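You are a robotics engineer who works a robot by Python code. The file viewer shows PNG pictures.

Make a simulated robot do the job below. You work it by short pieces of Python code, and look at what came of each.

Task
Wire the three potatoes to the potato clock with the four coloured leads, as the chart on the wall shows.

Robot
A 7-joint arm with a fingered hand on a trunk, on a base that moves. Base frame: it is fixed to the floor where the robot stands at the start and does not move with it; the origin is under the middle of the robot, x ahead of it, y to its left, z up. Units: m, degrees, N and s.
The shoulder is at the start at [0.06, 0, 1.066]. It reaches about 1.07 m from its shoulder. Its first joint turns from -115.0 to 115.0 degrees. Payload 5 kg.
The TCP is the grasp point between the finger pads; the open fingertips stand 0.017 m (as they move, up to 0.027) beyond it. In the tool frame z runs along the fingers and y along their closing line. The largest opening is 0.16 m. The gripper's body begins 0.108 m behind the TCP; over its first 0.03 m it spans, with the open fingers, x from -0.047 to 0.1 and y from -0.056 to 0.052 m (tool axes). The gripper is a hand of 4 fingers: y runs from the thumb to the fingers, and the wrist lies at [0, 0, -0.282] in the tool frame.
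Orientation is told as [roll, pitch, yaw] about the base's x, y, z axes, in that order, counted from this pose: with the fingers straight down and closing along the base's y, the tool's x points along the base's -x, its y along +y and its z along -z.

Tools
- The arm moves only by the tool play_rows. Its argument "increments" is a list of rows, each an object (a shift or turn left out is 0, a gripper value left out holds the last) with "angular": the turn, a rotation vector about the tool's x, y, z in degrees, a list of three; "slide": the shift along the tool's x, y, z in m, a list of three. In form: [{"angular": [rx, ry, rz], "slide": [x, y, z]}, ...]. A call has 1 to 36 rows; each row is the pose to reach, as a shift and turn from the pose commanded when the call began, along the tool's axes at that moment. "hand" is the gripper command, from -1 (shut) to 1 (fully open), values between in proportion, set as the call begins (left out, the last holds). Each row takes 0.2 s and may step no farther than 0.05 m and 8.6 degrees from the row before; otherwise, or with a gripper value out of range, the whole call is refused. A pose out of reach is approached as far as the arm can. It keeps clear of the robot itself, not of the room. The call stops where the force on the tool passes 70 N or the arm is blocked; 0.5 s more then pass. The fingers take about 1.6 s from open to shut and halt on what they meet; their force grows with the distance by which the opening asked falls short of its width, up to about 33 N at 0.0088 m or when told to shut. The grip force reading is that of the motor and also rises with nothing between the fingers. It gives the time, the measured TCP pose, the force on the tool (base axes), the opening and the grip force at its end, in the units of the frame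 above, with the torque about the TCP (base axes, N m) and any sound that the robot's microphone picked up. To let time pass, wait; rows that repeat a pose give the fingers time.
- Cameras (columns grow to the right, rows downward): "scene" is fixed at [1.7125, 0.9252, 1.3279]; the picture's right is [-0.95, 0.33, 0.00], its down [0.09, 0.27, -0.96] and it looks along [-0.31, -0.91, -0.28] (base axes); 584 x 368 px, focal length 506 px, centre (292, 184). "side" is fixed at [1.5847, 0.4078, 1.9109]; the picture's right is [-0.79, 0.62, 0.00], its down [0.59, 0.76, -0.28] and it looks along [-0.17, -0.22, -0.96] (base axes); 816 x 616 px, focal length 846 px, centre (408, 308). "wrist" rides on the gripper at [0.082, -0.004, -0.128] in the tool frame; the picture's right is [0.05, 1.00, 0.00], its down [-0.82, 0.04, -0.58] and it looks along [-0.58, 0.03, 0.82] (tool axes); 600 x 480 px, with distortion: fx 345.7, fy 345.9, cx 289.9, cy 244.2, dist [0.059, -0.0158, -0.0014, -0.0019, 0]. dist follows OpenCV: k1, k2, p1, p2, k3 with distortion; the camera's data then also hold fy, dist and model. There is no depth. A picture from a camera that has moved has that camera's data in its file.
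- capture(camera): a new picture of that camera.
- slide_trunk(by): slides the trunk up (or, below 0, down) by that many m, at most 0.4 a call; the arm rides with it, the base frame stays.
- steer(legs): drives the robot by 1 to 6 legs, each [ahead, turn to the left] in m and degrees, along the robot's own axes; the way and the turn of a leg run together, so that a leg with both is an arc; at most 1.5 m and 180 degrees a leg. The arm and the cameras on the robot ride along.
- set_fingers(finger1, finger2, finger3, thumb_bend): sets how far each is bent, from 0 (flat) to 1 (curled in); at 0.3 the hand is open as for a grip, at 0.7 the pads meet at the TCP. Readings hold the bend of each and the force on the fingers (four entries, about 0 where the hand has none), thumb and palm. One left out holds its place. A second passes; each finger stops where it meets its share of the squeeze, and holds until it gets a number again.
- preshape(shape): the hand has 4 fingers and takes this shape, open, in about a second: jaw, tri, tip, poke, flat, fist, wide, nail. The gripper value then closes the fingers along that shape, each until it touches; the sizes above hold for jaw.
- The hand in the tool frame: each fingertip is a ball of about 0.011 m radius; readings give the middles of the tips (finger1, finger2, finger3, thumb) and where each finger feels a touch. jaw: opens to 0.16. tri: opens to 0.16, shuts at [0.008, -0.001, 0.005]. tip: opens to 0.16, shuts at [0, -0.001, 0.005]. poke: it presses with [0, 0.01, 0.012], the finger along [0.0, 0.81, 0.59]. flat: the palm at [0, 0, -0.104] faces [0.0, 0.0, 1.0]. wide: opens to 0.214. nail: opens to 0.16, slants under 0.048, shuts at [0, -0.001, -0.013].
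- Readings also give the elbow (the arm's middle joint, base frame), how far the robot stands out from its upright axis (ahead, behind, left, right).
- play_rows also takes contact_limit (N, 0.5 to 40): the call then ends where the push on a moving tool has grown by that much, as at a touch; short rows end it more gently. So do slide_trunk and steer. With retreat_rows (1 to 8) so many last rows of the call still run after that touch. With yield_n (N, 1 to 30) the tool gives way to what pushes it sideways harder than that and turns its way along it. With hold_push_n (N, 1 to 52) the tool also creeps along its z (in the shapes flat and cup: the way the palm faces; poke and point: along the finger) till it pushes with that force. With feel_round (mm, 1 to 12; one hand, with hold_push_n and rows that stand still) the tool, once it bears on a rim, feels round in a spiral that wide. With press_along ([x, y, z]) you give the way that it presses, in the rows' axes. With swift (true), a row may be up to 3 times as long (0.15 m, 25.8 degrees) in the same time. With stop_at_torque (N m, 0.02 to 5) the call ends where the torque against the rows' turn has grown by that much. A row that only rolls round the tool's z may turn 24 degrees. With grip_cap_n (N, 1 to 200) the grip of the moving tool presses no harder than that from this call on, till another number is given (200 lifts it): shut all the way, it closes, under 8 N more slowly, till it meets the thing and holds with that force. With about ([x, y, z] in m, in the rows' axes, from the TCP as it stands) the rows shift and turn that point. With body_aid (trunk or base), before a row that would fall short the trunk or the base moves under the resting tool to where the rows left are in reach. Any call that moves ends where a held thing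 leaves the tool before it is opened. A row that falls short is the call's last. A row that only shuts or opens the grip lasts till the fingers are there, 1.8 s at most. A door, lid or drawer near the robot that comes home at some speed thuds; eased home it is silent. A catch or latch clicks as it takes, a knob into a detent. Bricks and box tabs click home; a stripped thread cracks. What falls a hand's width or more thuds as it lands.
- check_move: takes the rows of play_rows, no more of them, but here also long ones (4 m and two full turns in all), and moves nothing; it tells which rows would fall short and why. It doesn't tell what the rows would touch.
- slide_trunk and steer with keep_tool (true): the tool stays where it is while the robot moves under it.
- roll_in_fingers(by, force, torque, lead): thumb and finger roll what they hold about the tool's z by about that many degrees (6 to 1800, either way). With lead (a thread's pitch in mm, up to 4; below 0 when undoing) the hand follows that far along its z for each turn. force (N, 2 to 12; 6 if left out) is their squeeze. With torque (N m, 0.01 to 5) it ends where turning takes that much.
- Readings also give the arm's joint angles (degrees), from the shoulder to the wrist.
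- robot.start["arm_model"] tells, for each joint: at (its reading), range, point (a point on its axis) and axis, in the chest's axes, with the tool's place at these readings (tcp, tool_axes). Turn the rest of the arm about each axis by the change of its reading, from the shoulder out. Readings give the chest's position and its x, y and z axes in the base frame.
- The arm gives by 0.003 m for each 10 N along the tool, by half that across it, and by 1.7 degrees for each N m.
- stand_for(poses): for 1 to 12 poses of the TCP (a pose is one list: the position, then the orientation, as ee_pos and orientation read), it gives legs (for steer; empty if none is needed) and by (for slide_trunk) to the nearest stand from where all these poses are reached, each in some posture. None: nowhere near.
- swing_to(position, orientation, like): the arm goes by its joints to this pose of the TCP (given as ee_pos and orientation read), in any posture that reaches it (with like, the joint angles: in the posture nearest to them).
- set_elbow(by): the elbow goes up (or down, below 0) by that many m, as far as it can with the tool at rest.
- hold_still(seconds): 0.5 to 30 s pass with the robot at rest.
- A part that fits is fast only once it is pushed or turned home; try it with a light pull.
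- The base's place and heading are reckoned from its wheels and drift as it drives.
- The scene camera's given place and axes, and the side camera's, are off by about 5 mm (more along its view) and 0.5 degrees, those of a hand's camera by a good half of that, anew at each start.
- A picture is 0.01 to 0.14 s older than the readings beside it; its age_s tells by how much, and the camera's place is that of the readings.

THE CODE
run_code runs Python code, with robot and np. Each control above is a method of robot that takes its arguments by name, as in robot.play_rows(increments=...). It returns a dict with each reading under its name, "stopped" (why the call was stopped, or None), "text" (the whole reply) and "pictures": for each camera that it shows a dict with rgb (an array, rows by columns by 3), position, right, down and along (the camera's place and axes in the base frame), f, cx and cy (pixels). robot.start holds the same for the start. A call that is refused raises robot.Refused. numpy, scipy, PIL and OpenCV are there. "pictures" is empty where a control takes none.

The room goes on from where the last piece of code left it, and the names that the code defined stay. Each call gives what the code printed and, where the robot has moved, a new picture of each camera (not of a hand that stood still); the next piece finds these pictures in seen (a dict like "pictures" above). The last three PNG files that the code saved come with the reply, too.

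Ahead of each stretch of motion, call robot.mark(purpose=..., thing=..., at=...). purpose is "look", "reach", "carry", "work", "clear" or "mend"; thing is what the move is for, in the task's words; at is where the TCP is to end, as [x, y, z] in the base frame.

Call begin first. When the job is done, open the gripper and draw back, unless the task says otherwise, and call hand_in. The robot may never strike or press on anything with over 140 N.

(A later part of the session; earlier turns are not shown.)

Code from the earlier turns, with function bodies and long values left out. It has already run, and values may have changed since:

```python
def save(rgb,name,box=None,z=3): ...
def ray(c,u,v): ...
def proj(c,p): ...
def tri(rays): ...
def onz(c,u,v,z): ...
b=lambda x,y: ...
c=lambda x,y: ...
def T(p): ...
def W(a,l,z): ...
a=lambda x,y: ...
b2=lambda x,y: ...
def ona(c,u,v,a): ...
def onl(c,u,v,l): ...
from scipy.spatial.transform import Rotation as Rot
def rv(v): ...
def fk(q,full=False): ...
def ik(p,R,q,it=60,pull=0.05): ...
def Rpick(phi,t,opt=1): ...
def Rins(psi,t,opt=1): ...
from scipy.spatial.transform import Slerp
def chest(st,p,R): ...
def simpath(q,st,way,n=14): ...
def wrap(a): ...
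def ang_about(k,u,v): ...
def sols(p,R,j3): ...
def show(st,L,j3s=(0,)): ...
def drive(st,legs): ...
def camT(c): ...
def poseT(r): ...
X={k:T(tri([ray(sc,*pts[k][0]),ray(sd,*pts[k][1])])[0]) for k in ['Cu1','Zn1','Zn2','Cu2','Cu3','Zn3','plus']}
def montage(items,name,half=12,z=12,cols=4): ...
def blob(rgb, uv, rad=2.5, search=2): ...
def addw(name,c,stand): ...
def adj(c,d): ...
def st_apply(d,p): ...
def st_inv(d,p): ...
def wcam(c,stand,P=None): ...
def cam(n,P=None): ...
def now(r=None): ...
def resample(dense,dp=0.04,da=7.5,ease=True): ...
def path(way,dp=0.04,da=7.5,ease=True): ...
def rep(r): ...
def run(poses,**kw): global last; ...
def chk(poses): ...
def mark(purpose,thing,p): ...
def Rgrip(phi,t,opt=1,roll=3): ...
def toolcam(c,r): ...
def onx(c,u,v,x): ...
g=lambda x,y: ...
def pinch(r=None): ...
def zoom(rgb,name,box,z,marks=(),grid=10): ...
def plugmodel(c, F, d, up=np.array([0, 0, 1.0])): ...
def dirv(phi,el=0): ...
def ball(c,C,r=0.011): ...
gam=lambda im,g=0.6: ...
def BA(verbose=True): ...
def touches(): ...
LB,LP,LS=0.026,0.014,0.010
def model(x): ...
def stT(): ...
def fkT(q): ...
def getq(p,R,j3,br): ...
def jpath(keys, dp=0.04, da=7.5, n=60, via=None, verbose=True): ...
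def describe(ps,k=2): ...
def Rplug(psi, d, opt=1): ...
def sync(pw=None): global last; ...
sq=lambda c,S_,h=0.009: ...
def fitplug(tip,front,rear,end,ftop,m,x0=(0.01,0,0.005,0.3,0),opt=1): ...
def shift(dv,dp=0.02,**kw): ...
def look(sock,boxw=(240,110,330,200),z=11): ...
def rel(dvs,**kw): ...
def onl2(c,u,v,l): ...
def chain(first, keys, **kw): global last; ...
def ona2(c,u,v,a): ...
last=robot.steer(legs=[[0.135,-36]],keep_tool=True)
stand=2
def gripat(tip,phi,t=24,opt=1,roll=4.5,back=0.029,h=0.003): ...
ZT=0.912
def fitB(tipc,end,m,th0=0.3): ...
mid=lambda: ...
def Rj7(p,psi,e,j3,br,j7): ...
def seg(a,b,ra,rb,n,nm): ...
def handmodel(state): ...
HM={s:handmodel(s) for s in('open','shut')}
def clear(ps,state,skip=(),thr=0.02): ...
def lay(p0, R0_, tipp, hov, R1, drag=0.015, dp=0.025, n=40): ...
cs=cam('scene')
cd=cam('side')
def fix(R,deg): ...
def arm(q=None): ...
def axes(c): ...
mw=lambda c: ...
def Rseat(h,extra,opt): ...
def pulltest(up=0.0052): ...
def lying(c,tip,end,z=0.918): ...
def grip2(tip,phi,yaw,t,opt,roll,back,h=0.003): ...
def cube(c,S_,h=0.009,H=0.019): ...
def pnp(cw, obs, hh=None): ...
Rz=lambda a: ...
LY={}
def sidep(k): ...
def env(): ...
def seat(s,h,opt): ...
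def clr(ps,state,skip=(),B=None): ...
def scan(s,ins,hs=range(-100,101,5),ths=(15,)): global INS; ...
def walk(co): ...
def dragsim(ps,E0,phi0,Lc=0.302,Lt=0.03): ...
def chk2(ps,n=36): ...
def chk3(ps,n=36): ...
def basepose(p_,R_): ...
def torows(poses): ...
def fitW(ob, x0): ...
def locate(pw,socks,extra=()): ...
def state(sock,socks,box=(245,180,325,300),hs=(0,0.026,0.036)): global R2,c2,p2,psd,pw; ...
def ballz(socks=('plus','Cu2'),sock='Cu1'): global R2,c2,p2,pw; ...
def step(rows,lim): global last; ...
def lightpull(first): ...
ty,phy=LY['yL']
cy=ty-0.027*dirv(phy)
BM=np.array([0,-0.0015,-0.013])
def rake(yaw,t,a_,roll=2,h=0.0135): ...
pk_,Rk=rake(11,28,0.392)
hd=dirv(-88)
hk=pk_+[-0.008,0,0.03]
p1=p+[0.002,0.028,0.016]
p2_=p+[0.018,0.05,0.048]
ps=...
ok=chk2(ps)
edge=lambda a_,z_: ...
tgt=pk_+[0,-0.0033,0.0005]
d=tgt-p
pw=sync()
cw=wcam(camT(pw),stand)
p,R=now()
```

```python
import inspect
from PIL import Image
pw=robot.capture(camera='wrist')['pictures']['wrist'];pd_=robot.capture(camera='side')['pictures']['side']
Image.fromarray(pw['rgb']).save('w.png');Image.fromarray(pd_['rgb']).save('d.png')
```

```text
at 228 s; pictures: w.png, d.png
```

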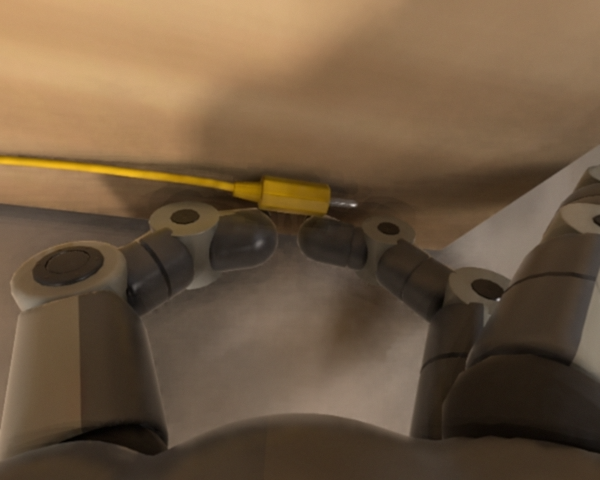

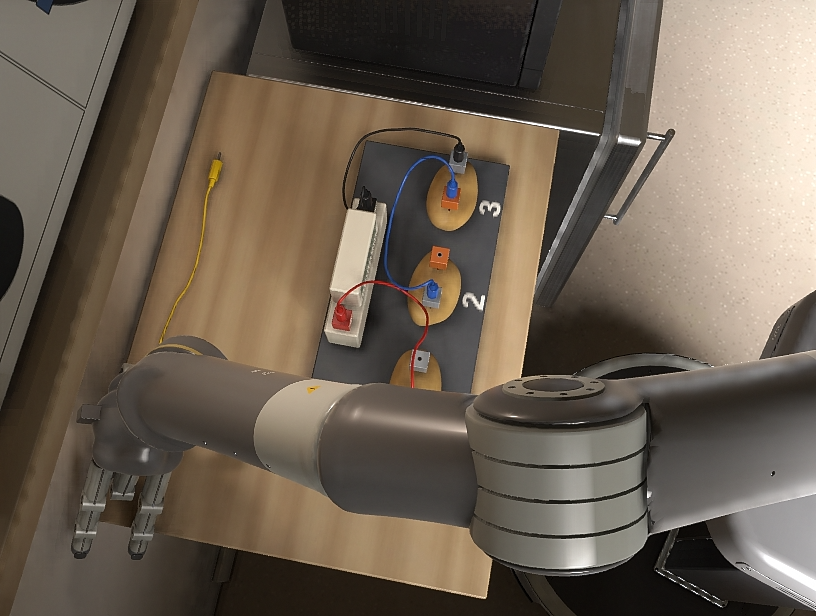

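```python
p,R=now();print(p,last['fingertips'],last['joint angles'])
for i in (1,3):print(p+R@np.array(last['fingertips'][i]))
cw=wcam(camT(pw),stand)
print(lying(cw,(357,205),(262,192)))
print(BM,cy)
keep=dict(LY);LY.pop('yL')
ps=[(p+np.array([-x,0.002*min(1,x/0.01),-0.0005]),R) for x in (0.003,0.008,0.016,0.026,0.038,0.05,0.06,0.066)]
clear(ps,'shut',thr=0.03);chk2(ps)
for a_ in (0.305,0.313,0.32):
  for t_ in (22,):
    P_=gripat(np.array([a_,0.263,0.918]),90,t_,-1);print(a_,t_,P_[0]);clear([P_],'open',thr=0.03)
LY=keep
```

```text
[0.3975 0.2357 0.9163] [[0.0307, 0.1228, -0.0124], [-0.0001, 0.0141, -0.0116], [-0.0301, 0.1223, -0.0132], [0.0003, -0.0165, -0.0138]] [-44.6, 62.6, -27.0, 79.1, -108.6, -27.2, 49.8]
[0.3896 0.2481 0.927 ]
[0.3941 0.2178 0.9277]
tip [0.3742 0.2591 0.918 ] len 0.0395 phi 89.5
(array([0.3743, 0.2644, 0.918 ]), np.float64(89.46805424517785))
[ 0.     -0.0015 -0.013 ] [0.3719 0.2342 0.918 ]
clearance mm: {'table': '-18 idle@0', 'wall': '4 idle@0'}
8 every row is in reach
0.305 22 [0.303  0.234  0.9152]
clearance mm: {'table': '1 thumb@0', 'board': '8 idle@0', 'wall': '25 thumb@0'}
0.313 22 [0.311  0.234  0.9152]
clearance mm: {'table': '1 thumb@0', 'board': '8 idle@0', 'wall': '17 thumb@0'}
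0.32 22 [0.318  0.234  0.9152]
clearance mm: {'table': '1 thumb@0', 'wall': '10 thumb@0', 'board': '10 idle@0'}
at 228 s; pictures: scene, wrist, side
```

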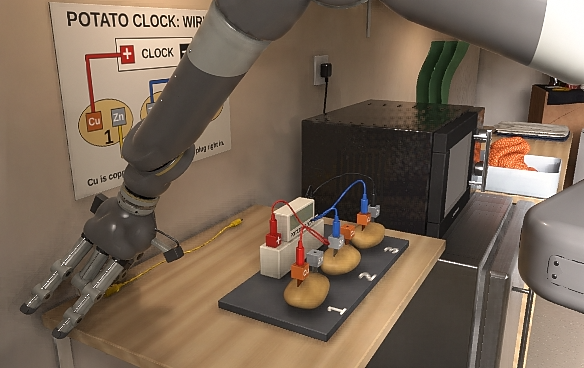

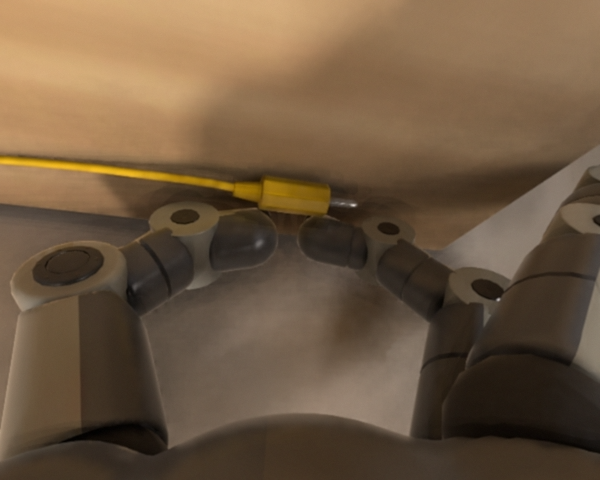

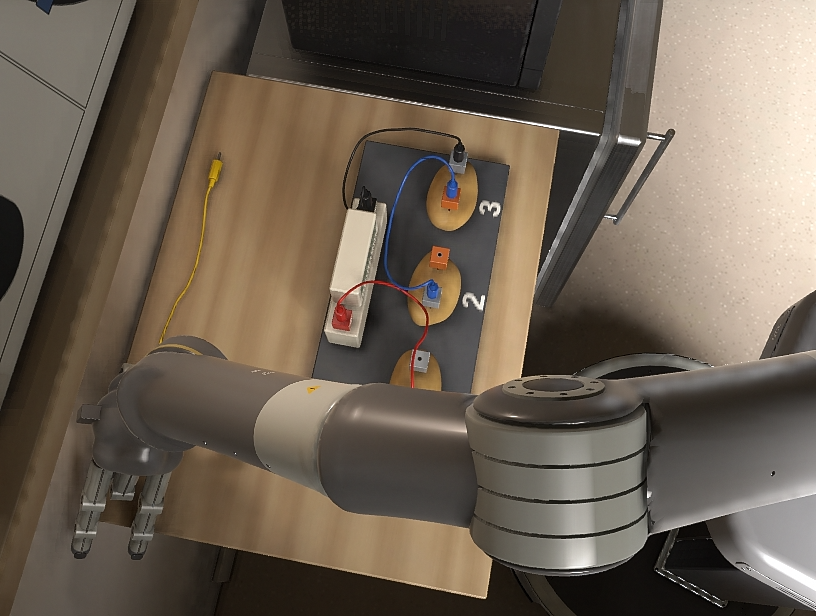

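```python
p,R=now()
for i in range(4):print(p+R@np.array(last['fingertips'][i]))
print(env()['table']);print(R)
C,rr,nm=HM['shut'];Wd=C@R.T+p
for w_,r_,n_ in zip(Wd,rr,nm):
    if w_[2]-r_<0.93: print(np.round(w_,3),r_,n_)
print(last['finger forces'],last['wrist_force'],last.get('touch'))
ps_=seen['scene']['rgb']
zoom(gam(ps_,0.7),'a.png',(0,220,200,368),5,[proj(cs,p+R@np.array(last['fingertips'][i])) for i in range(4)]+[np.array([proj(cs,np.array([a_,0.331,0.912])) for a_ in(0.415,0.2)])],20)
```

```text
[0.342  0.3501 0.917 ]
[0.3896 0.2481 0.927 ]
[0.3945 0.3586 0.9464]
[0.3941 0.2178 0.9277]
((-0.056, -0.266, 0.88), (0.416, 0.331, 0.912))
[[-0.8682 -0.1892  0.4588]
 [-0.1504  0.9813  0.12  ]
 [-0.4729  0.0352 -0.8804]]
[0.395 0.216 0.928] 0.0125 thumb
[0.397 0.194 0.93 ] 0.0135 thumb
[0.397 0.194 0.93 ] 0.0135 thumb
[0.394 0.184 0.939] 0.014 thumb
[0.39  0.245 0.927] 0.011 f2
[0.384 0.268 0.931] 0.012 f2
[0.384 0.268 0.931] 0.012 f2
[0.377 0.275 0.942] 0.012333333333333335 f2
[0.356 0.323 0.901] 0.011 idle
[0.348 0.312 0.919] 0.012 idle
[0.348 0.312 0.919] 0.012 idle
[0.344 0.304 0.93 ] 0.012333333333333335 idle
[0.34  0.297 0.94 ] 0.012666666666666666 idle
[0.408 0.332 0.929] 0.011 idle
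[0.1, 0.0, 0.1, 0.0, 0.1, 0.0] [-0.1, -0.3, 0.3] None
at 228 s; pictures: a.png
```

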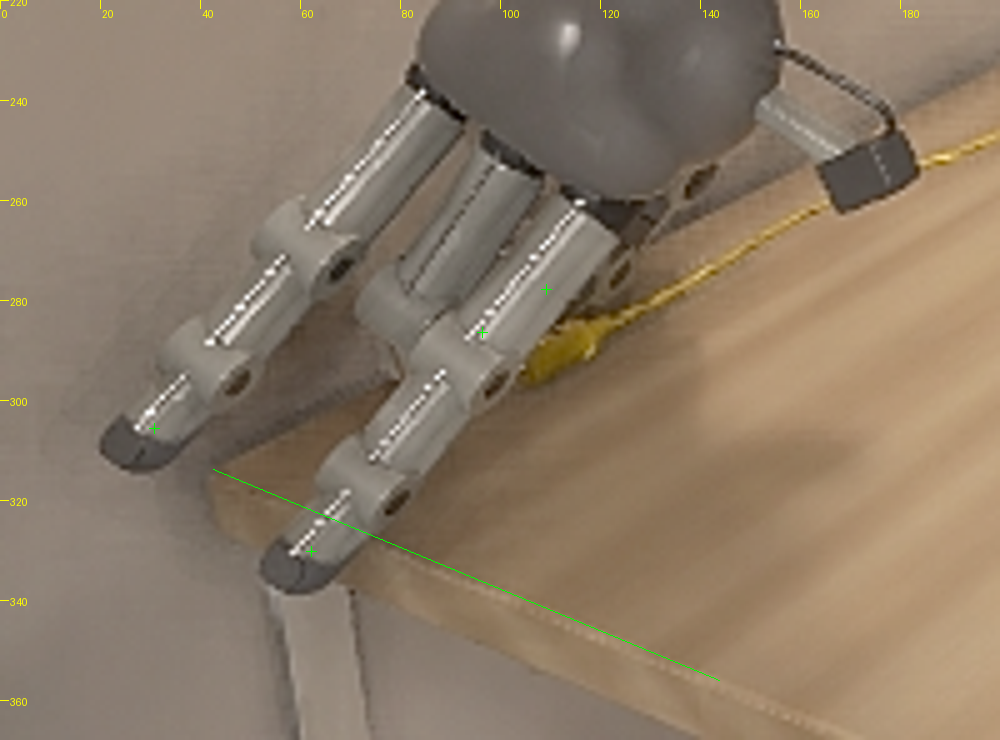

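```python
for k in HM:
    C,rr,nm=HM[k];print(k,[np.round(c,3).tolist() for c,n_ in zip(C,nm) if n_=='idle'][:8])
p,R=now()
ps=[(p+np.array([-x,0.002*min(1,x/0.01),-0.0007*min(1,x/0.005)]),R) for x in (0.003,0.008,0.016,0.026,0.036,0.046,0.054,0.06,0.063)]
mark('work','yellow lead',ps[-1][0])
run(ps,contact_limit=4)
pw=sync();cw=wcam(camT(pw),stand)
```

```text
open [[0.03, 0.122, -0.013], [0.03, 0.107, -0.029], [0.03, 0.107, -0.029], [0.03, 0.098, -0.039], [0.03, 0.089, -0.048], [0.03, 0.08, -0.058], [0.03, 0.08, -0.058], [0.03, 0.07, -0.068]]
shut [[0.03, 0.093, 0.005], [0.03, 0.084, -0.016], [0.03, 0.084, -0.016], [0.03, 0.078, -0.028], [0.03, 0.072, -0.04], [0.03, 0.066, -0.052], [0.03, 0.066, -0.052], [0.03, 0.059, -0.064]]
stop None | p [0.3335 0.2385 0.9143] | F [ 0.1791 -0.5549  1.1   ] | w 0.0085 g 0.0 | ff [0.0, 0.0, 0.1, 0.0, 0.3, 0.0] | q [-42.0, 54.4, -17.9, 93.5, -103.8, -15.9, 32.8]
   tips [[0.0307, 0.1228, -0.0124], [-0.0001, 0.0141, -0.0116], [-0.0301, 0.1223, -0.0132], [0.0003, -0.0165, -0.0138]] {'touch': [None, None, None, [0.0082, -0.0077, -0.0019]], "joints allow a turn about the tool's z of": [140.0, -250.0], 'stops so far': '2, the hardest at 73 N'}
at 231 s; pictures: scene, wrist, side
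```

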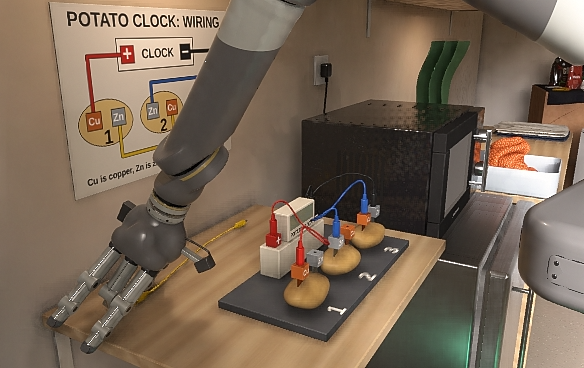

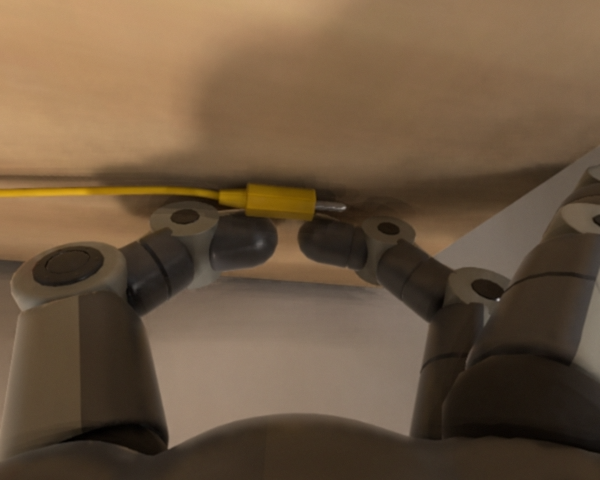

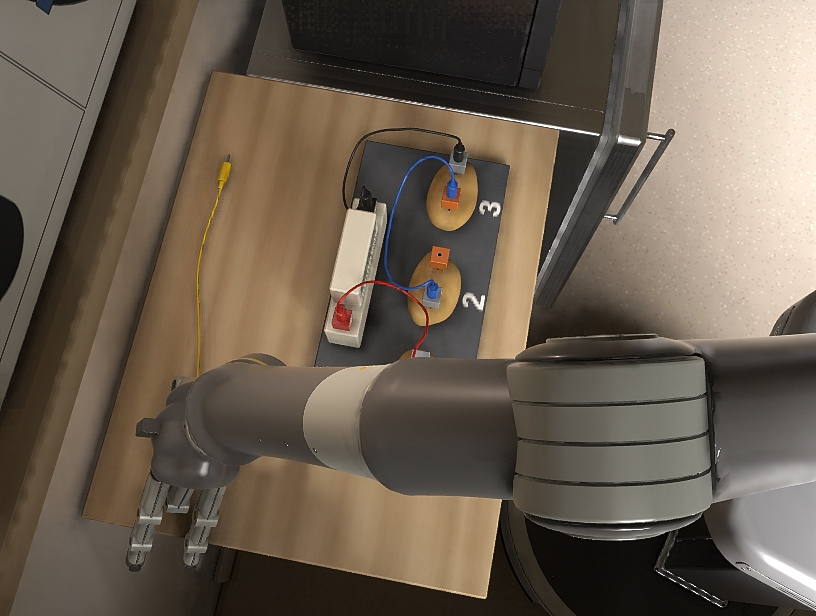

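```python
zoom(gam(pw['rgb'],0.8),'a.png',(200,160,370,250),6,[],10)
zoom(gam(seen['side']['rgb'],0.8),'b.png',(195,140,255,220),12,[],10)
print(lying(cw,(346,208.5),(246,200)))
```

```text
tip [0.3123 0.2554 0.918 ] len 0.0404 phi 94.1
(array([0.312 , 0.2602, 0.918 ]), np.float64(94.10015039788131))
at 231 s; pictures: a.png, b.png
```

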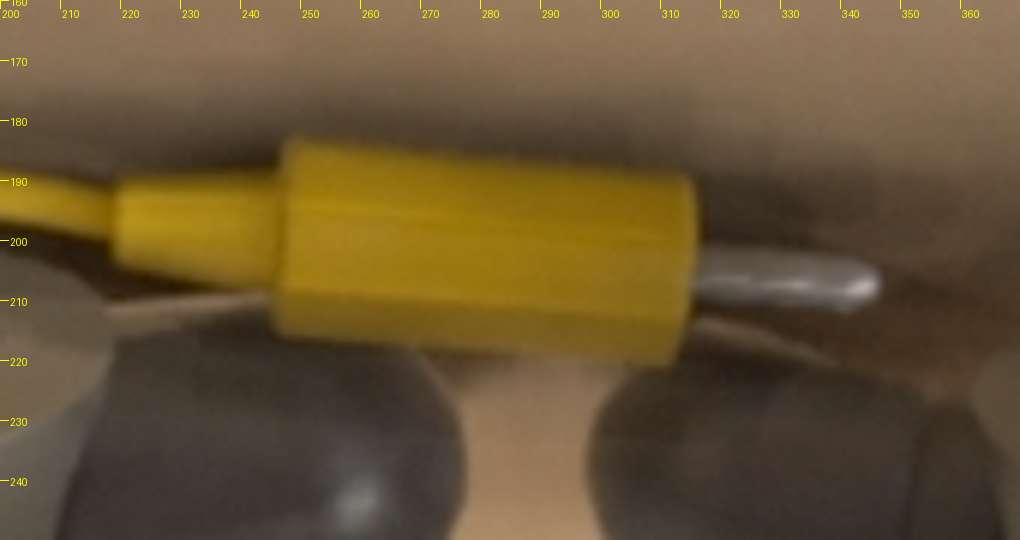

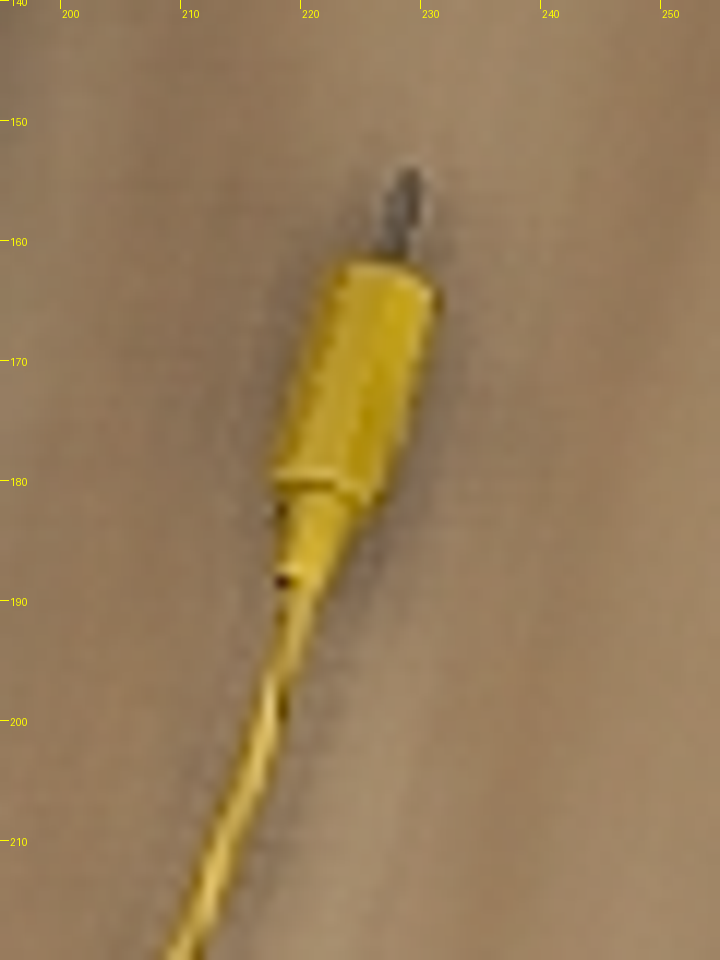

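```python
LY['yL']=lying(cw,(346,207.5),(219,196.5));LY['yR']=lying(cd,(229.5,154),(220,188.3));print(LY)
tipL,phL=LY['yL']
Pg=gripat(tipL,phL,22,-1);print(Pg[0])
clear([Pg],'open',thr=0.03);clear([Pg],'shut',thr=0.03)
show(stT(),[('pickB',Pg),('hov',(Pg[0]+[0,0,0.017],Pg[1]))],(-20,0,-35))
p,R=now()
ps=path([(p+[0.003,0,0.012],R),(p+[0.0,-0.002,0.035],Slerp([0,1],Rot.from_matrix([R,Pg[1]]))(0.25).as_matrix()),(Pg[0]+[0.002,0,0.035],Slerp([0,1],Rot.from_matrix([R,Pg[1]]))(0.8).as_matrix()),(Pg[0]+[0,0,0.017],Pg[1])],dp=0.02)
clear(ps,'open',thr=0.03);chk2(ps);describe(ps)
```

```text
tip [0.3116 0.2551 0.918 ] len 0.0504 phi 94.0
tip [ 0.3605 -0.1466  0.918 ] len 0.0495 phi -89.9
{'yR': (array([ 0.3605, -0.1468,  0.918 ]), np.float64(-89.94893509950127)), 'yL': (array([0.3116, 0.2549, 0.918 ]), np.float64(94.04920346984406))}
[0.3117 0.2258 0.9152]
clearance mm: {'board': '-6 idle@0', 'table': '1 thumb@0', 'yL4': '6 thumb@0', 'yL3': '6 f2@0', 'yL2': '8 f2@0', 'yL5': '9 thumb@0', 'wall': '15 thumb@0', 'yL1': '19 thumb@0', 'yL0': '24 thumb@0'}
clearance mm: {'table': '-16 idle@0', 'yL3': '-5 f2@0', 'yL4': '-4 f2@0', 'yL2': '-1 f2@0', 'yL5': '1 f2@0', 'yL1': '14 f2@0', 'yL0': '19 f2@0', 'wall': '21 thumb@0', 'board': '22 idle@0'}
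(np.float64(-0.4232883022675922), np.float64(0.10799369249223895), np.float64(1.2649342531516305), np.float64(-17.396834767513706))
 pickB     [-30, 68, -20, 61, 24, 77, 135] [-113, -77, -2] | [-20, 66, 0, 61, 6, 71, 146] [-135, -71, 5] | [-37, 72, -35, 61, 35, 85, 127] [-96, -85, -4]
 hov       [-30, 66, -20, 62, 23, 79, 135] [-113, -79, -1] | [-20, 65, 0, 62, 5, 72, 146] [-135, -72, 6] | [-37, 70, -35, 62, 34, 86, 127] [-96, -86, -3]
clearance mm: {'yL4': '6 thumb@0', 'yL5': '7 thumb@0', 'table': '7 thumb@0', 'yL0': '7 f2@0', 'board': '8 idle@13', 'yL2': '9 f2@0', 'yL3': '9 thumb@0', 'yL1': '9 f2@0', 'wall': '15 thumb@13'}
14 every row is in reach
[0.337 0.237 0.921] z [ 0.46  0.12 -0.88] x [-0.87 -0.15 -0.47] low idle 0.900 cam 0.968
[0.337 0.236 0.942] z [ 0.42  0.19 -0.89] x [-0.83 -0.31 -0.46] low idle 0.921 cam 0.992
[0.334 0.234 0.95 ] z [ 0.34  0.28 -0.9 ] x [-0.74 -0.51 -0.44] low idle 0.929 cam 1.002
[0.327 0.231 0.95 ] z [ 0.25  0.34 -0.91] x [-0.59 -0.69 -0.42] low idle 0.930 cam 1.006
[0.318 0.227 0.95 ] z [ 0.13  0.38 -0.91] x [-0.41 -0.82 -0.4 ] low idle 0.932 cam 1.009
[0.313 0.226 0.95 ] z [ 0.02  0.39 -0.92] x [-0.2  -0.9  -0.39] low idle 0.934 cam 1.011
[0.312 0.226 0.936] z [-0.08  0.37 -0.92] x [-0.   -0.93 -0.38] low idle 0.922 cam 0.998
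at 232 s; pictures: scene, wrist, side
```

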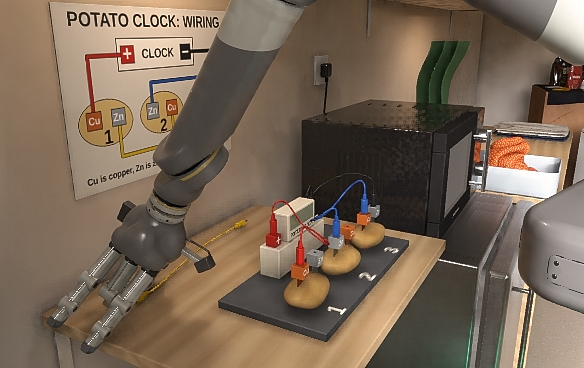

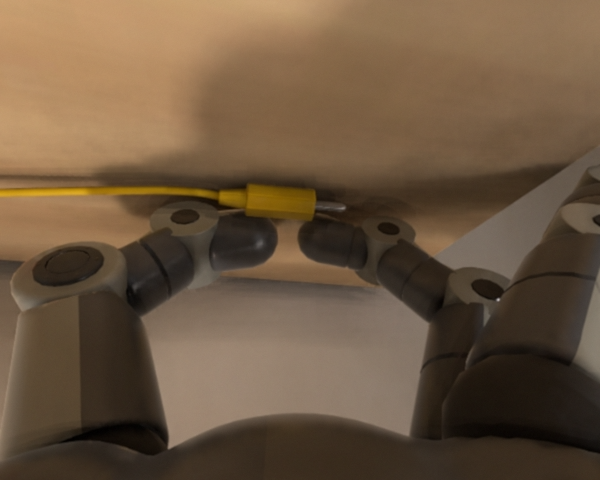

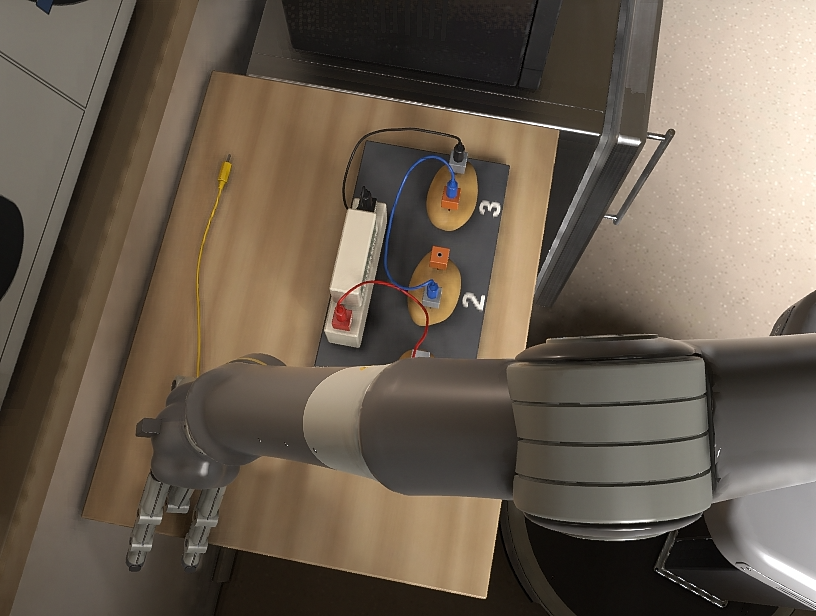

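```python
for yw in(-4,-6,-8,-10):
  for t_ in (22,):
    P_=grip2(tipL,phL,yw,t_,-1,4.5,0.029);print(yw,t_,P_[0],end=' ');clear([P_],'open',skip=['yL%d'%i for i in range(6)],thr=0.03)
print(env()['board'])
pd_=seen['side']['rgb']
zoom(gam(seen['scene']['rgb'],0.7),'a.png',(190,260,340,360),6,[np.array([proj(cs,np.array(v_)) for v_ in((0.189,0.0,0.924),(0.189,0.182,0.924),(0,0.182,0.924))])],20)
```

```text
-4 22 [0.3117 0.226  0.9152] clearance mm: {'board': '0 idle@0', 'table': '1 thumb@0', 'wall': '16 thumb@0'}
-6 22 [0.3117 0.2261 0.9152] clearance mm: {'table': '1 thumb@0', 'board': '5 idle@0', 'wall': '17 thumb@0'}
-8 22 [0.3117 0.2261 0.9152] clearance mm: {'table': '1 thumb@0', 'board': '9 idle@0', 'wall': '17 thumb@0'}
-10 22 [0.3117 0.2262 0.9152] clearance mm: {'table': '1 thumb@0', 'board': '13 idle@0', 'wall': '18 thumb@0'}
((0.001, -0.197, 0.9), (0.189, 0.182, 0.924))
at 232 s; pictures: a.png
```

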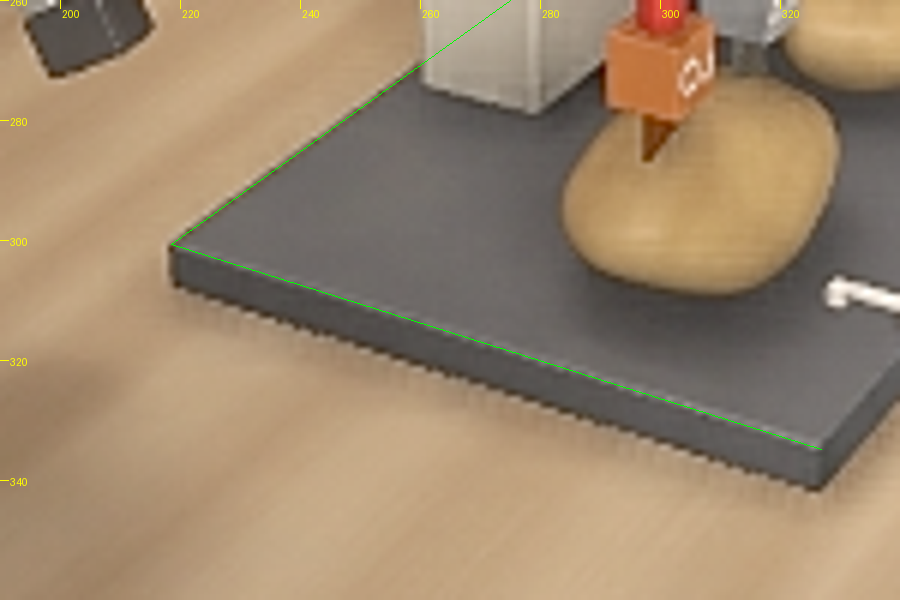

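```python
Pg=grip2(tipL,phL,-7,22,-1,4.5,0.029)
p,R=now();sl_=Slerp([0,1],Rot.from_matrix([R,Pg[1]]))
ps=path([(p+[0.003,0,0.012],R),(p+[0.0,-0.002,0.032],sl_(0.25).as_matrix()),(Pg[0]+[0.002,0,0.032],sl_(0.8).as_matrix()),(Pg[0]+[0,0,0.017],Pg[1])],dp=0.02)
clear(ps,'open',thr=0.02)
if chk2(ps):
    mark('reach','yellow lead',Pg[0])
    run(ps,hand=-0.72)
    pw=sync();cw=wcam(camT(pw),stand)
    F_=tipL-LP*dirv(phL)
    zoom(gam(pw['rgb'],0.8),'a.png',(220,150,360,300),6,plugmodel(cw,F_,dirv(phL)),10)
```

```text
clearance mm: {'yL4': '6 thumb@0', 'yL5': '7 thumb@0', 'yL0': '7 f2@0', 'table': '7 thumb@0', 'yL2': '9 f2@0', 'yL3': '9 thumb@0', 'yL1': '9 f2@0', 'board': '15 idle@12', 'wall': '17 thumb@12'}
13 every row is in reach
stop None | p [0.3106 0.2283 0.9321] | F [-0.6207 -0.2544  0.8   ] | w 0.0215 g 0.0 | ff [0.0, 0.0, 0.0, 0.1, 0.0, 0.0] | q [-26.6, 63.2, -11.9, 66.1, -121.7, -70.3, 4.0]
   tips [[0.0307, 0.1228, -0.0124], [-0.0002, 0.0212, -0.0124], [-0.0301, 0.1223, -0.0132], [-0.0004, -0.0243, -0.0143]] {"joints allow a turn about the tool's z of": [170.0, -190.0], 'stops so far': '2, the hardest at 73 N'}
at 235 s; pictures: scene, wrist, side, a.png
```

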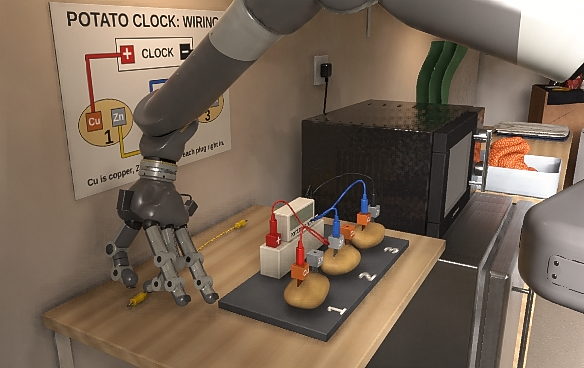

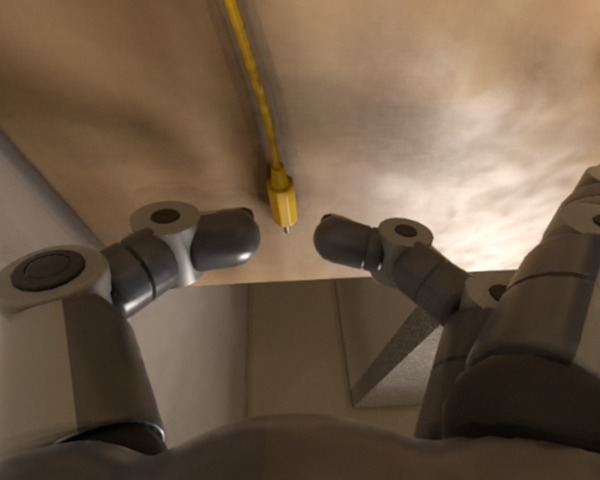

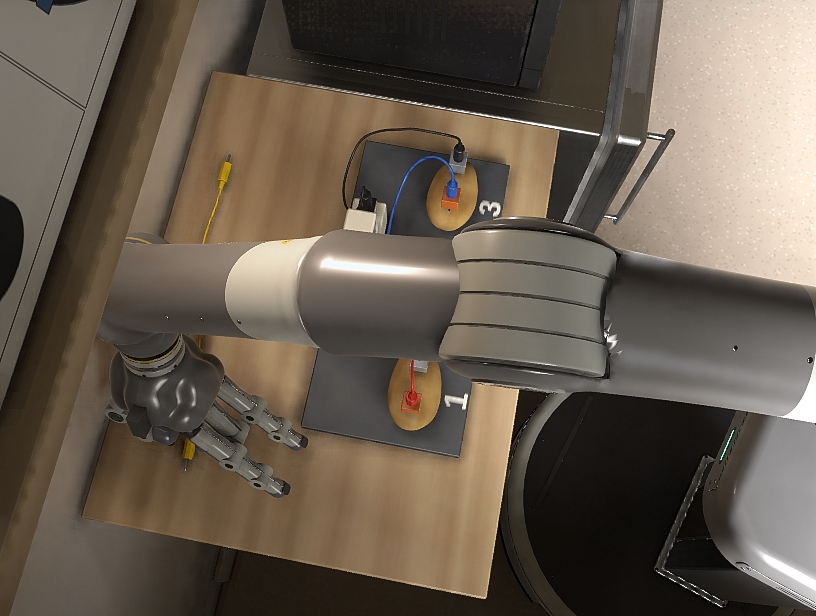

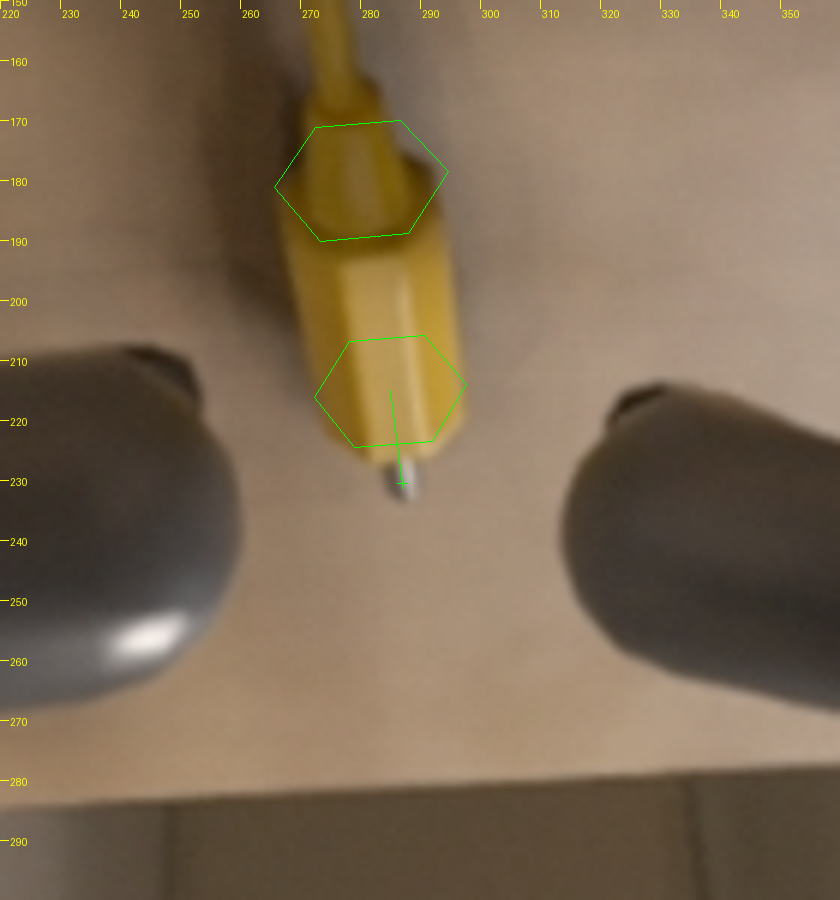

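```python
t2,ph2=lying(cw,(287,232.5),(276.3,166.5));print(t2,ph2)
p,R=now();G=np.array([t2[0],t2[1],ZT+0.003])-0.029*dirv(ph2);tg=G-R@np.array([0,-0.002,0]);dv=tg-p;print(tg,dv)
clear([(tg,R)],'open',skip=['yL%d'%i for i in range(6)],thr=0.02)
if np.linalg.norm(dv[:2])<0.004:
    r=rel([dv*[1,1,0.35],dv*[1,1,0.65],dv*[1,1,0.85],dv,dv+[0,0,-0.001],dv+[0,0,-0.002],dv+[0,0,-0.003]],contact_limit=2)
    pw=sync();zoom(gam(pw['rgb'],0.8),'a.png',(220,150,360,300),6,[],10)
```

```text
tip [0.3117 0.2567 0.918 ] len 0.0502 phi 94.8
[0.3117 0.2566 0.918 ] 94.7985152689812
[0.3122 0.2278 0.9152] [ 0.0005 -0.0003 -0.0169]
clearance mm: {'table': '1 thumb@0', 'board': '8 idle@0', 'wall': '16 thumb@0'}
stop stopped in row 7: the force on the tool changed by as much as was asked; the commanded pose now lies on the row's line, as far along as the tool got | p [0.3132 0.2282 0.9138] | F [ 0.6214 -0.8086  1.7   ] | w 0.0221 g 0.1 | ff [0.0, 0.0, 0.0, 0.0, 1.6, 0.1] | q [-26.5, 65.2, -11.9, 65.0, -121.4, -69.3, 3.1]
   tips [[0.0307, 0.1228, -0.0124], [-0.0002, 0.0212, -0.0124], [-0.0301, 0.1223, -0.0132], [-0.0004, -0.0243, -0.0143]] {'touch': [None, None, None, [0.0082, -0.0253, -0.002]], "joints allow a turn about the tool's z of": [170.0, -190.0], 'stops so far': '2, the hardest at 73 N', 'stopped in row 7': "the force on the tool changed by as much as was asked; the commanded pose now lies on the row's line, as far along as the tool got"}
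at 237 s; pictures: scene, wrist, side, a.png
```

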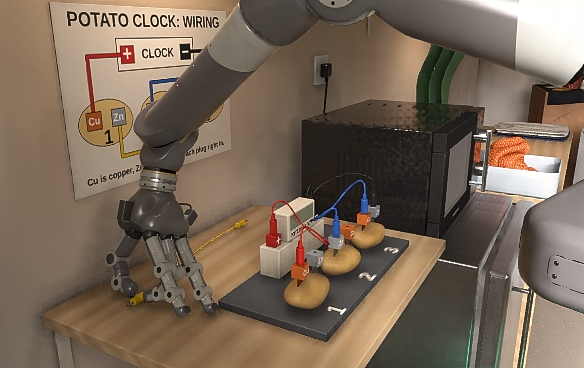

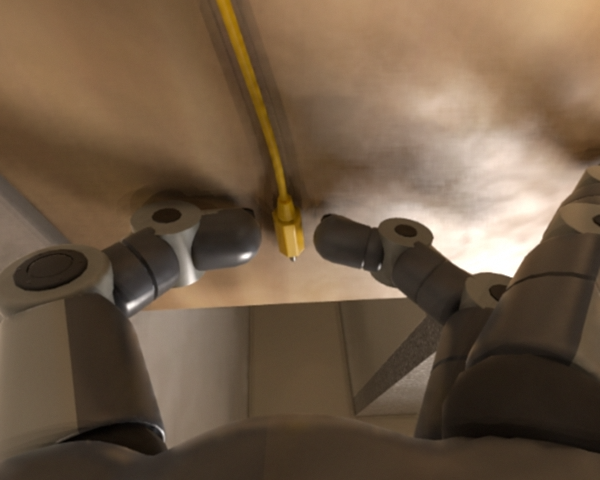

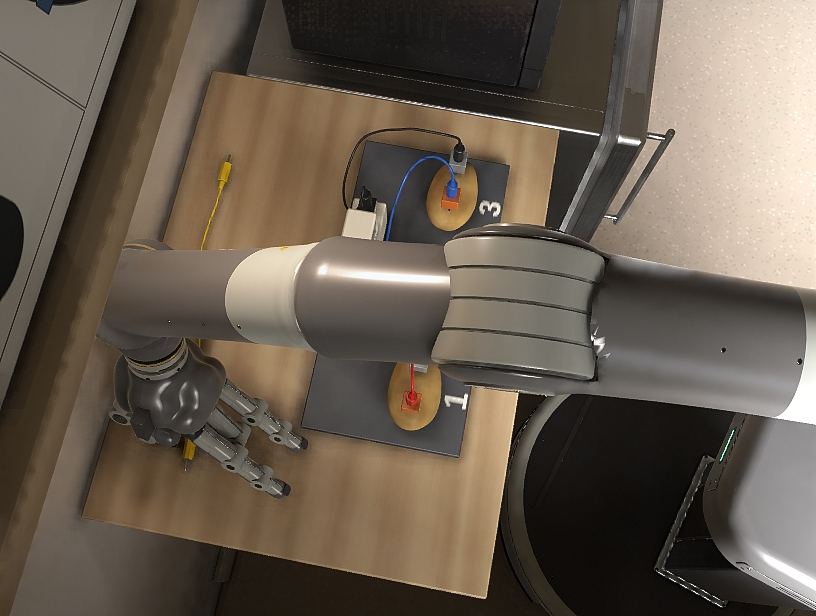

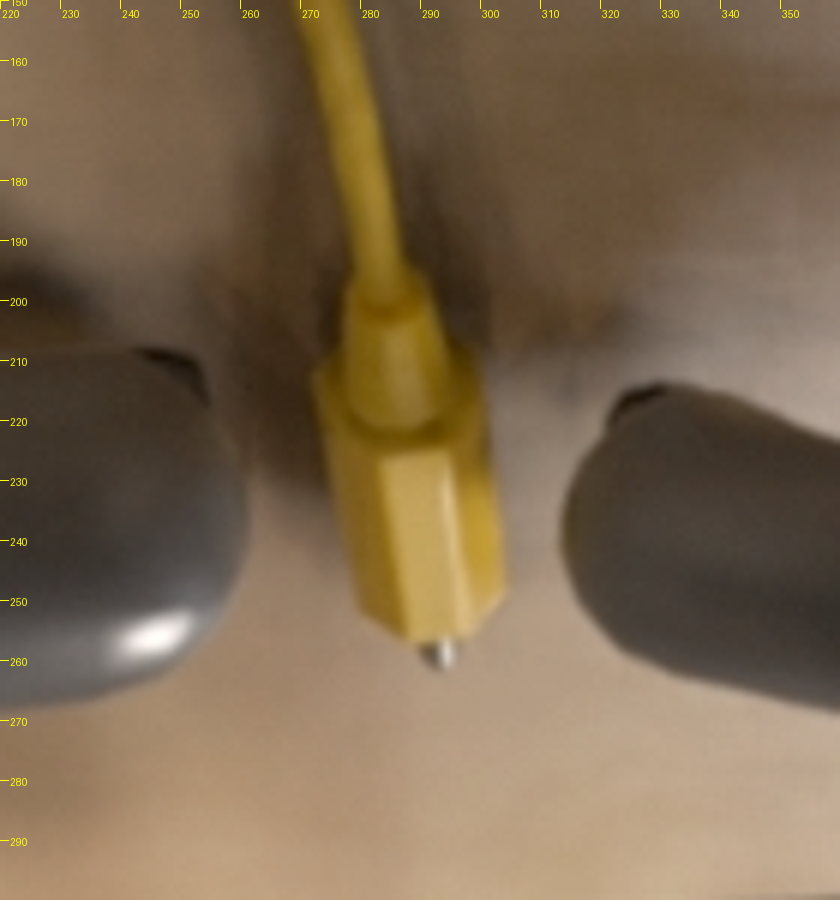

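```python
r=rel([(0,0,0.0002)],hand=-1,grip_cap_n=10)
if 0.006<r['gripper_width']<0.016:
    mark('carry','yellow lead',X['Zn1']+[0,0,0.015])
    r=rel([(0,0,z_) for z_ in(0.0007,0.0015,0.003,0.006,0.012,0.019,0.025)])
pw=sync();zoom(gam(pw['rgb'],0.8),'a.png',(240,170,340,280),8,[],10)
```

```text
stop None | p [0.3119 0.2283 0.9152] | F [-1.2231  0.272   2.5   ] | w 0.0049 g 10.0 | ff [3.2, 7.2, 0.1, 0.0, 7.0, 0.1] | q [-26.5, 65.2, -12.0, 64.7, -121.4, -70.0, 3.8]
   tips [[0.0303, 0.1159, -0.0069], [0.0001, 0.0122, -0.0121], [-0.0303, 0.1121, -0.0043], [-0.0005, -0.0169, -0.0145]] {'touch': [[0.0349, 0.1148, 0.0006], [-0.0021, 0.004, -0.0042], None, [-0.0025, -0.0075, -0.0043]], "joints allow a turn about the tool's z of": [170.0, -190.0], 'stops so far': '2, the hardest at 73 N'}
at 238 s; pictures: scene, wrist, side, a.png
```

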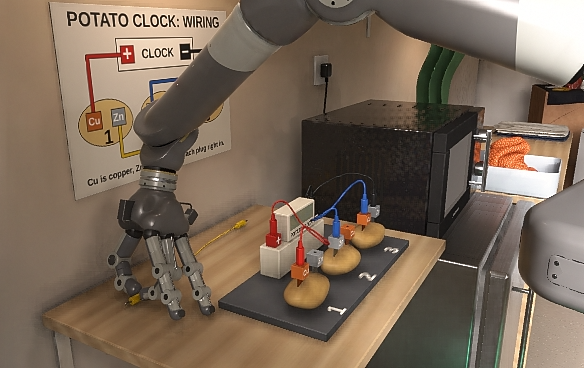

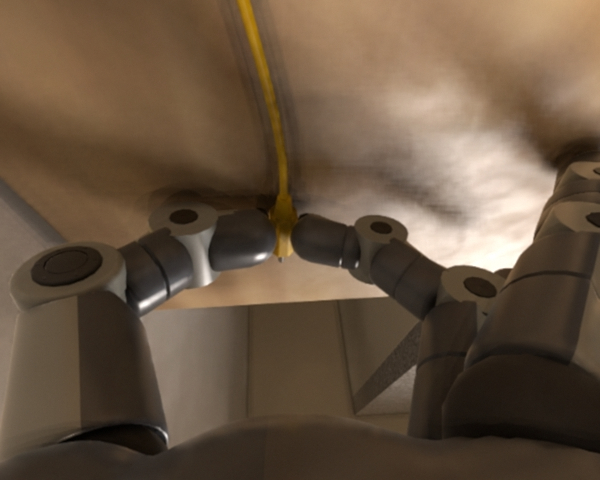

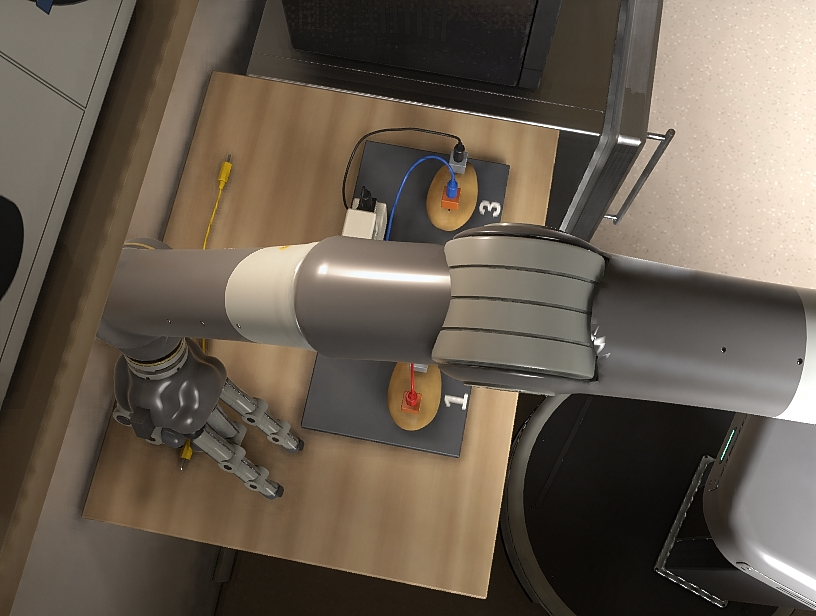

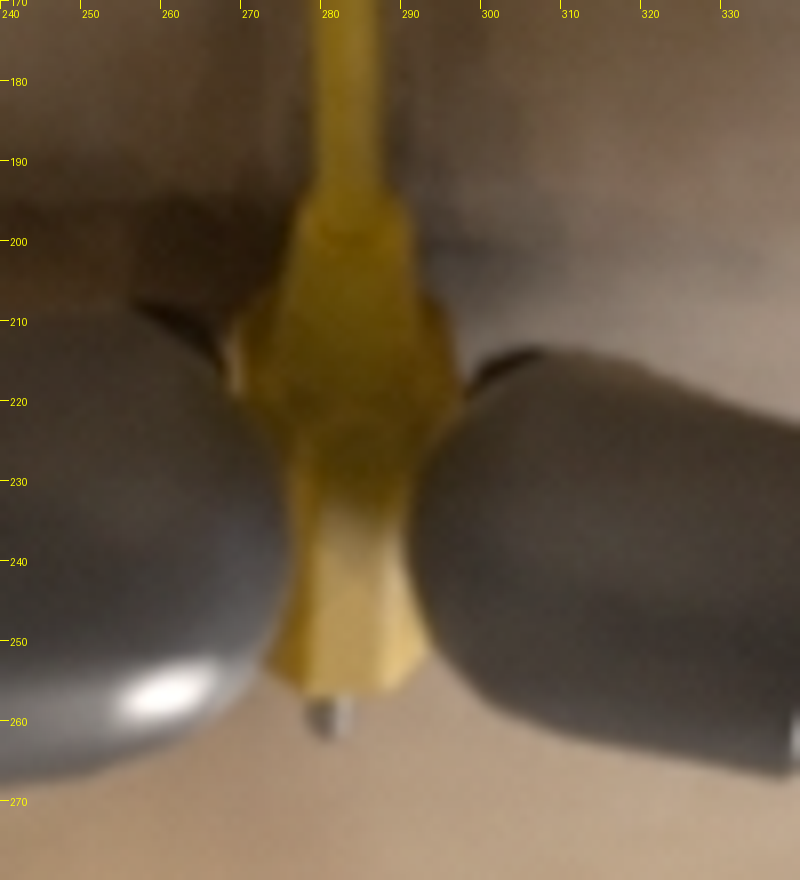

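```python
mark('carry','yellow lead',X['Zn1']+[0,0,0.015])
r=rel([(0,0,z_) for z_ in(0.0007,0.0015,0.003,0.006,0.012,0.019,0.025)])
pw=sync();zoom(gam(pw['rgb'],0.8),'a.png',(240,170,340,280),8,[],10)
```

```text
stop None | p [0.3122 0.2279 0.9396] | F [0.348  0.0943 0.5   ] | w 0.0047 g 9.7 | ff [0.1, 7.4, 0.0, 0.0, 7.3, 0.0] | q [-26.6, 62.8, -12.2, 65.7, -121.3, -71.4, 4.7]
   tips [[0.0297, 0.108, -0.0006], [-0.0003, 0.0113, -0.0127], [-0.0298, 0.1021, 0.0025], [-0.0005, -0.0169, -0.0145]] {'touch': [None, [-0.0018, 0.0034, -0.0034], None, [-0.0018, -0.0086, -0.0036]], "joints allow a turn about the tool's z of": [170.0, -190.0], 'stops so far': '2, the hardest at 73 N'}
at 240 s; pictures: scene, wrist, side, a.png
```

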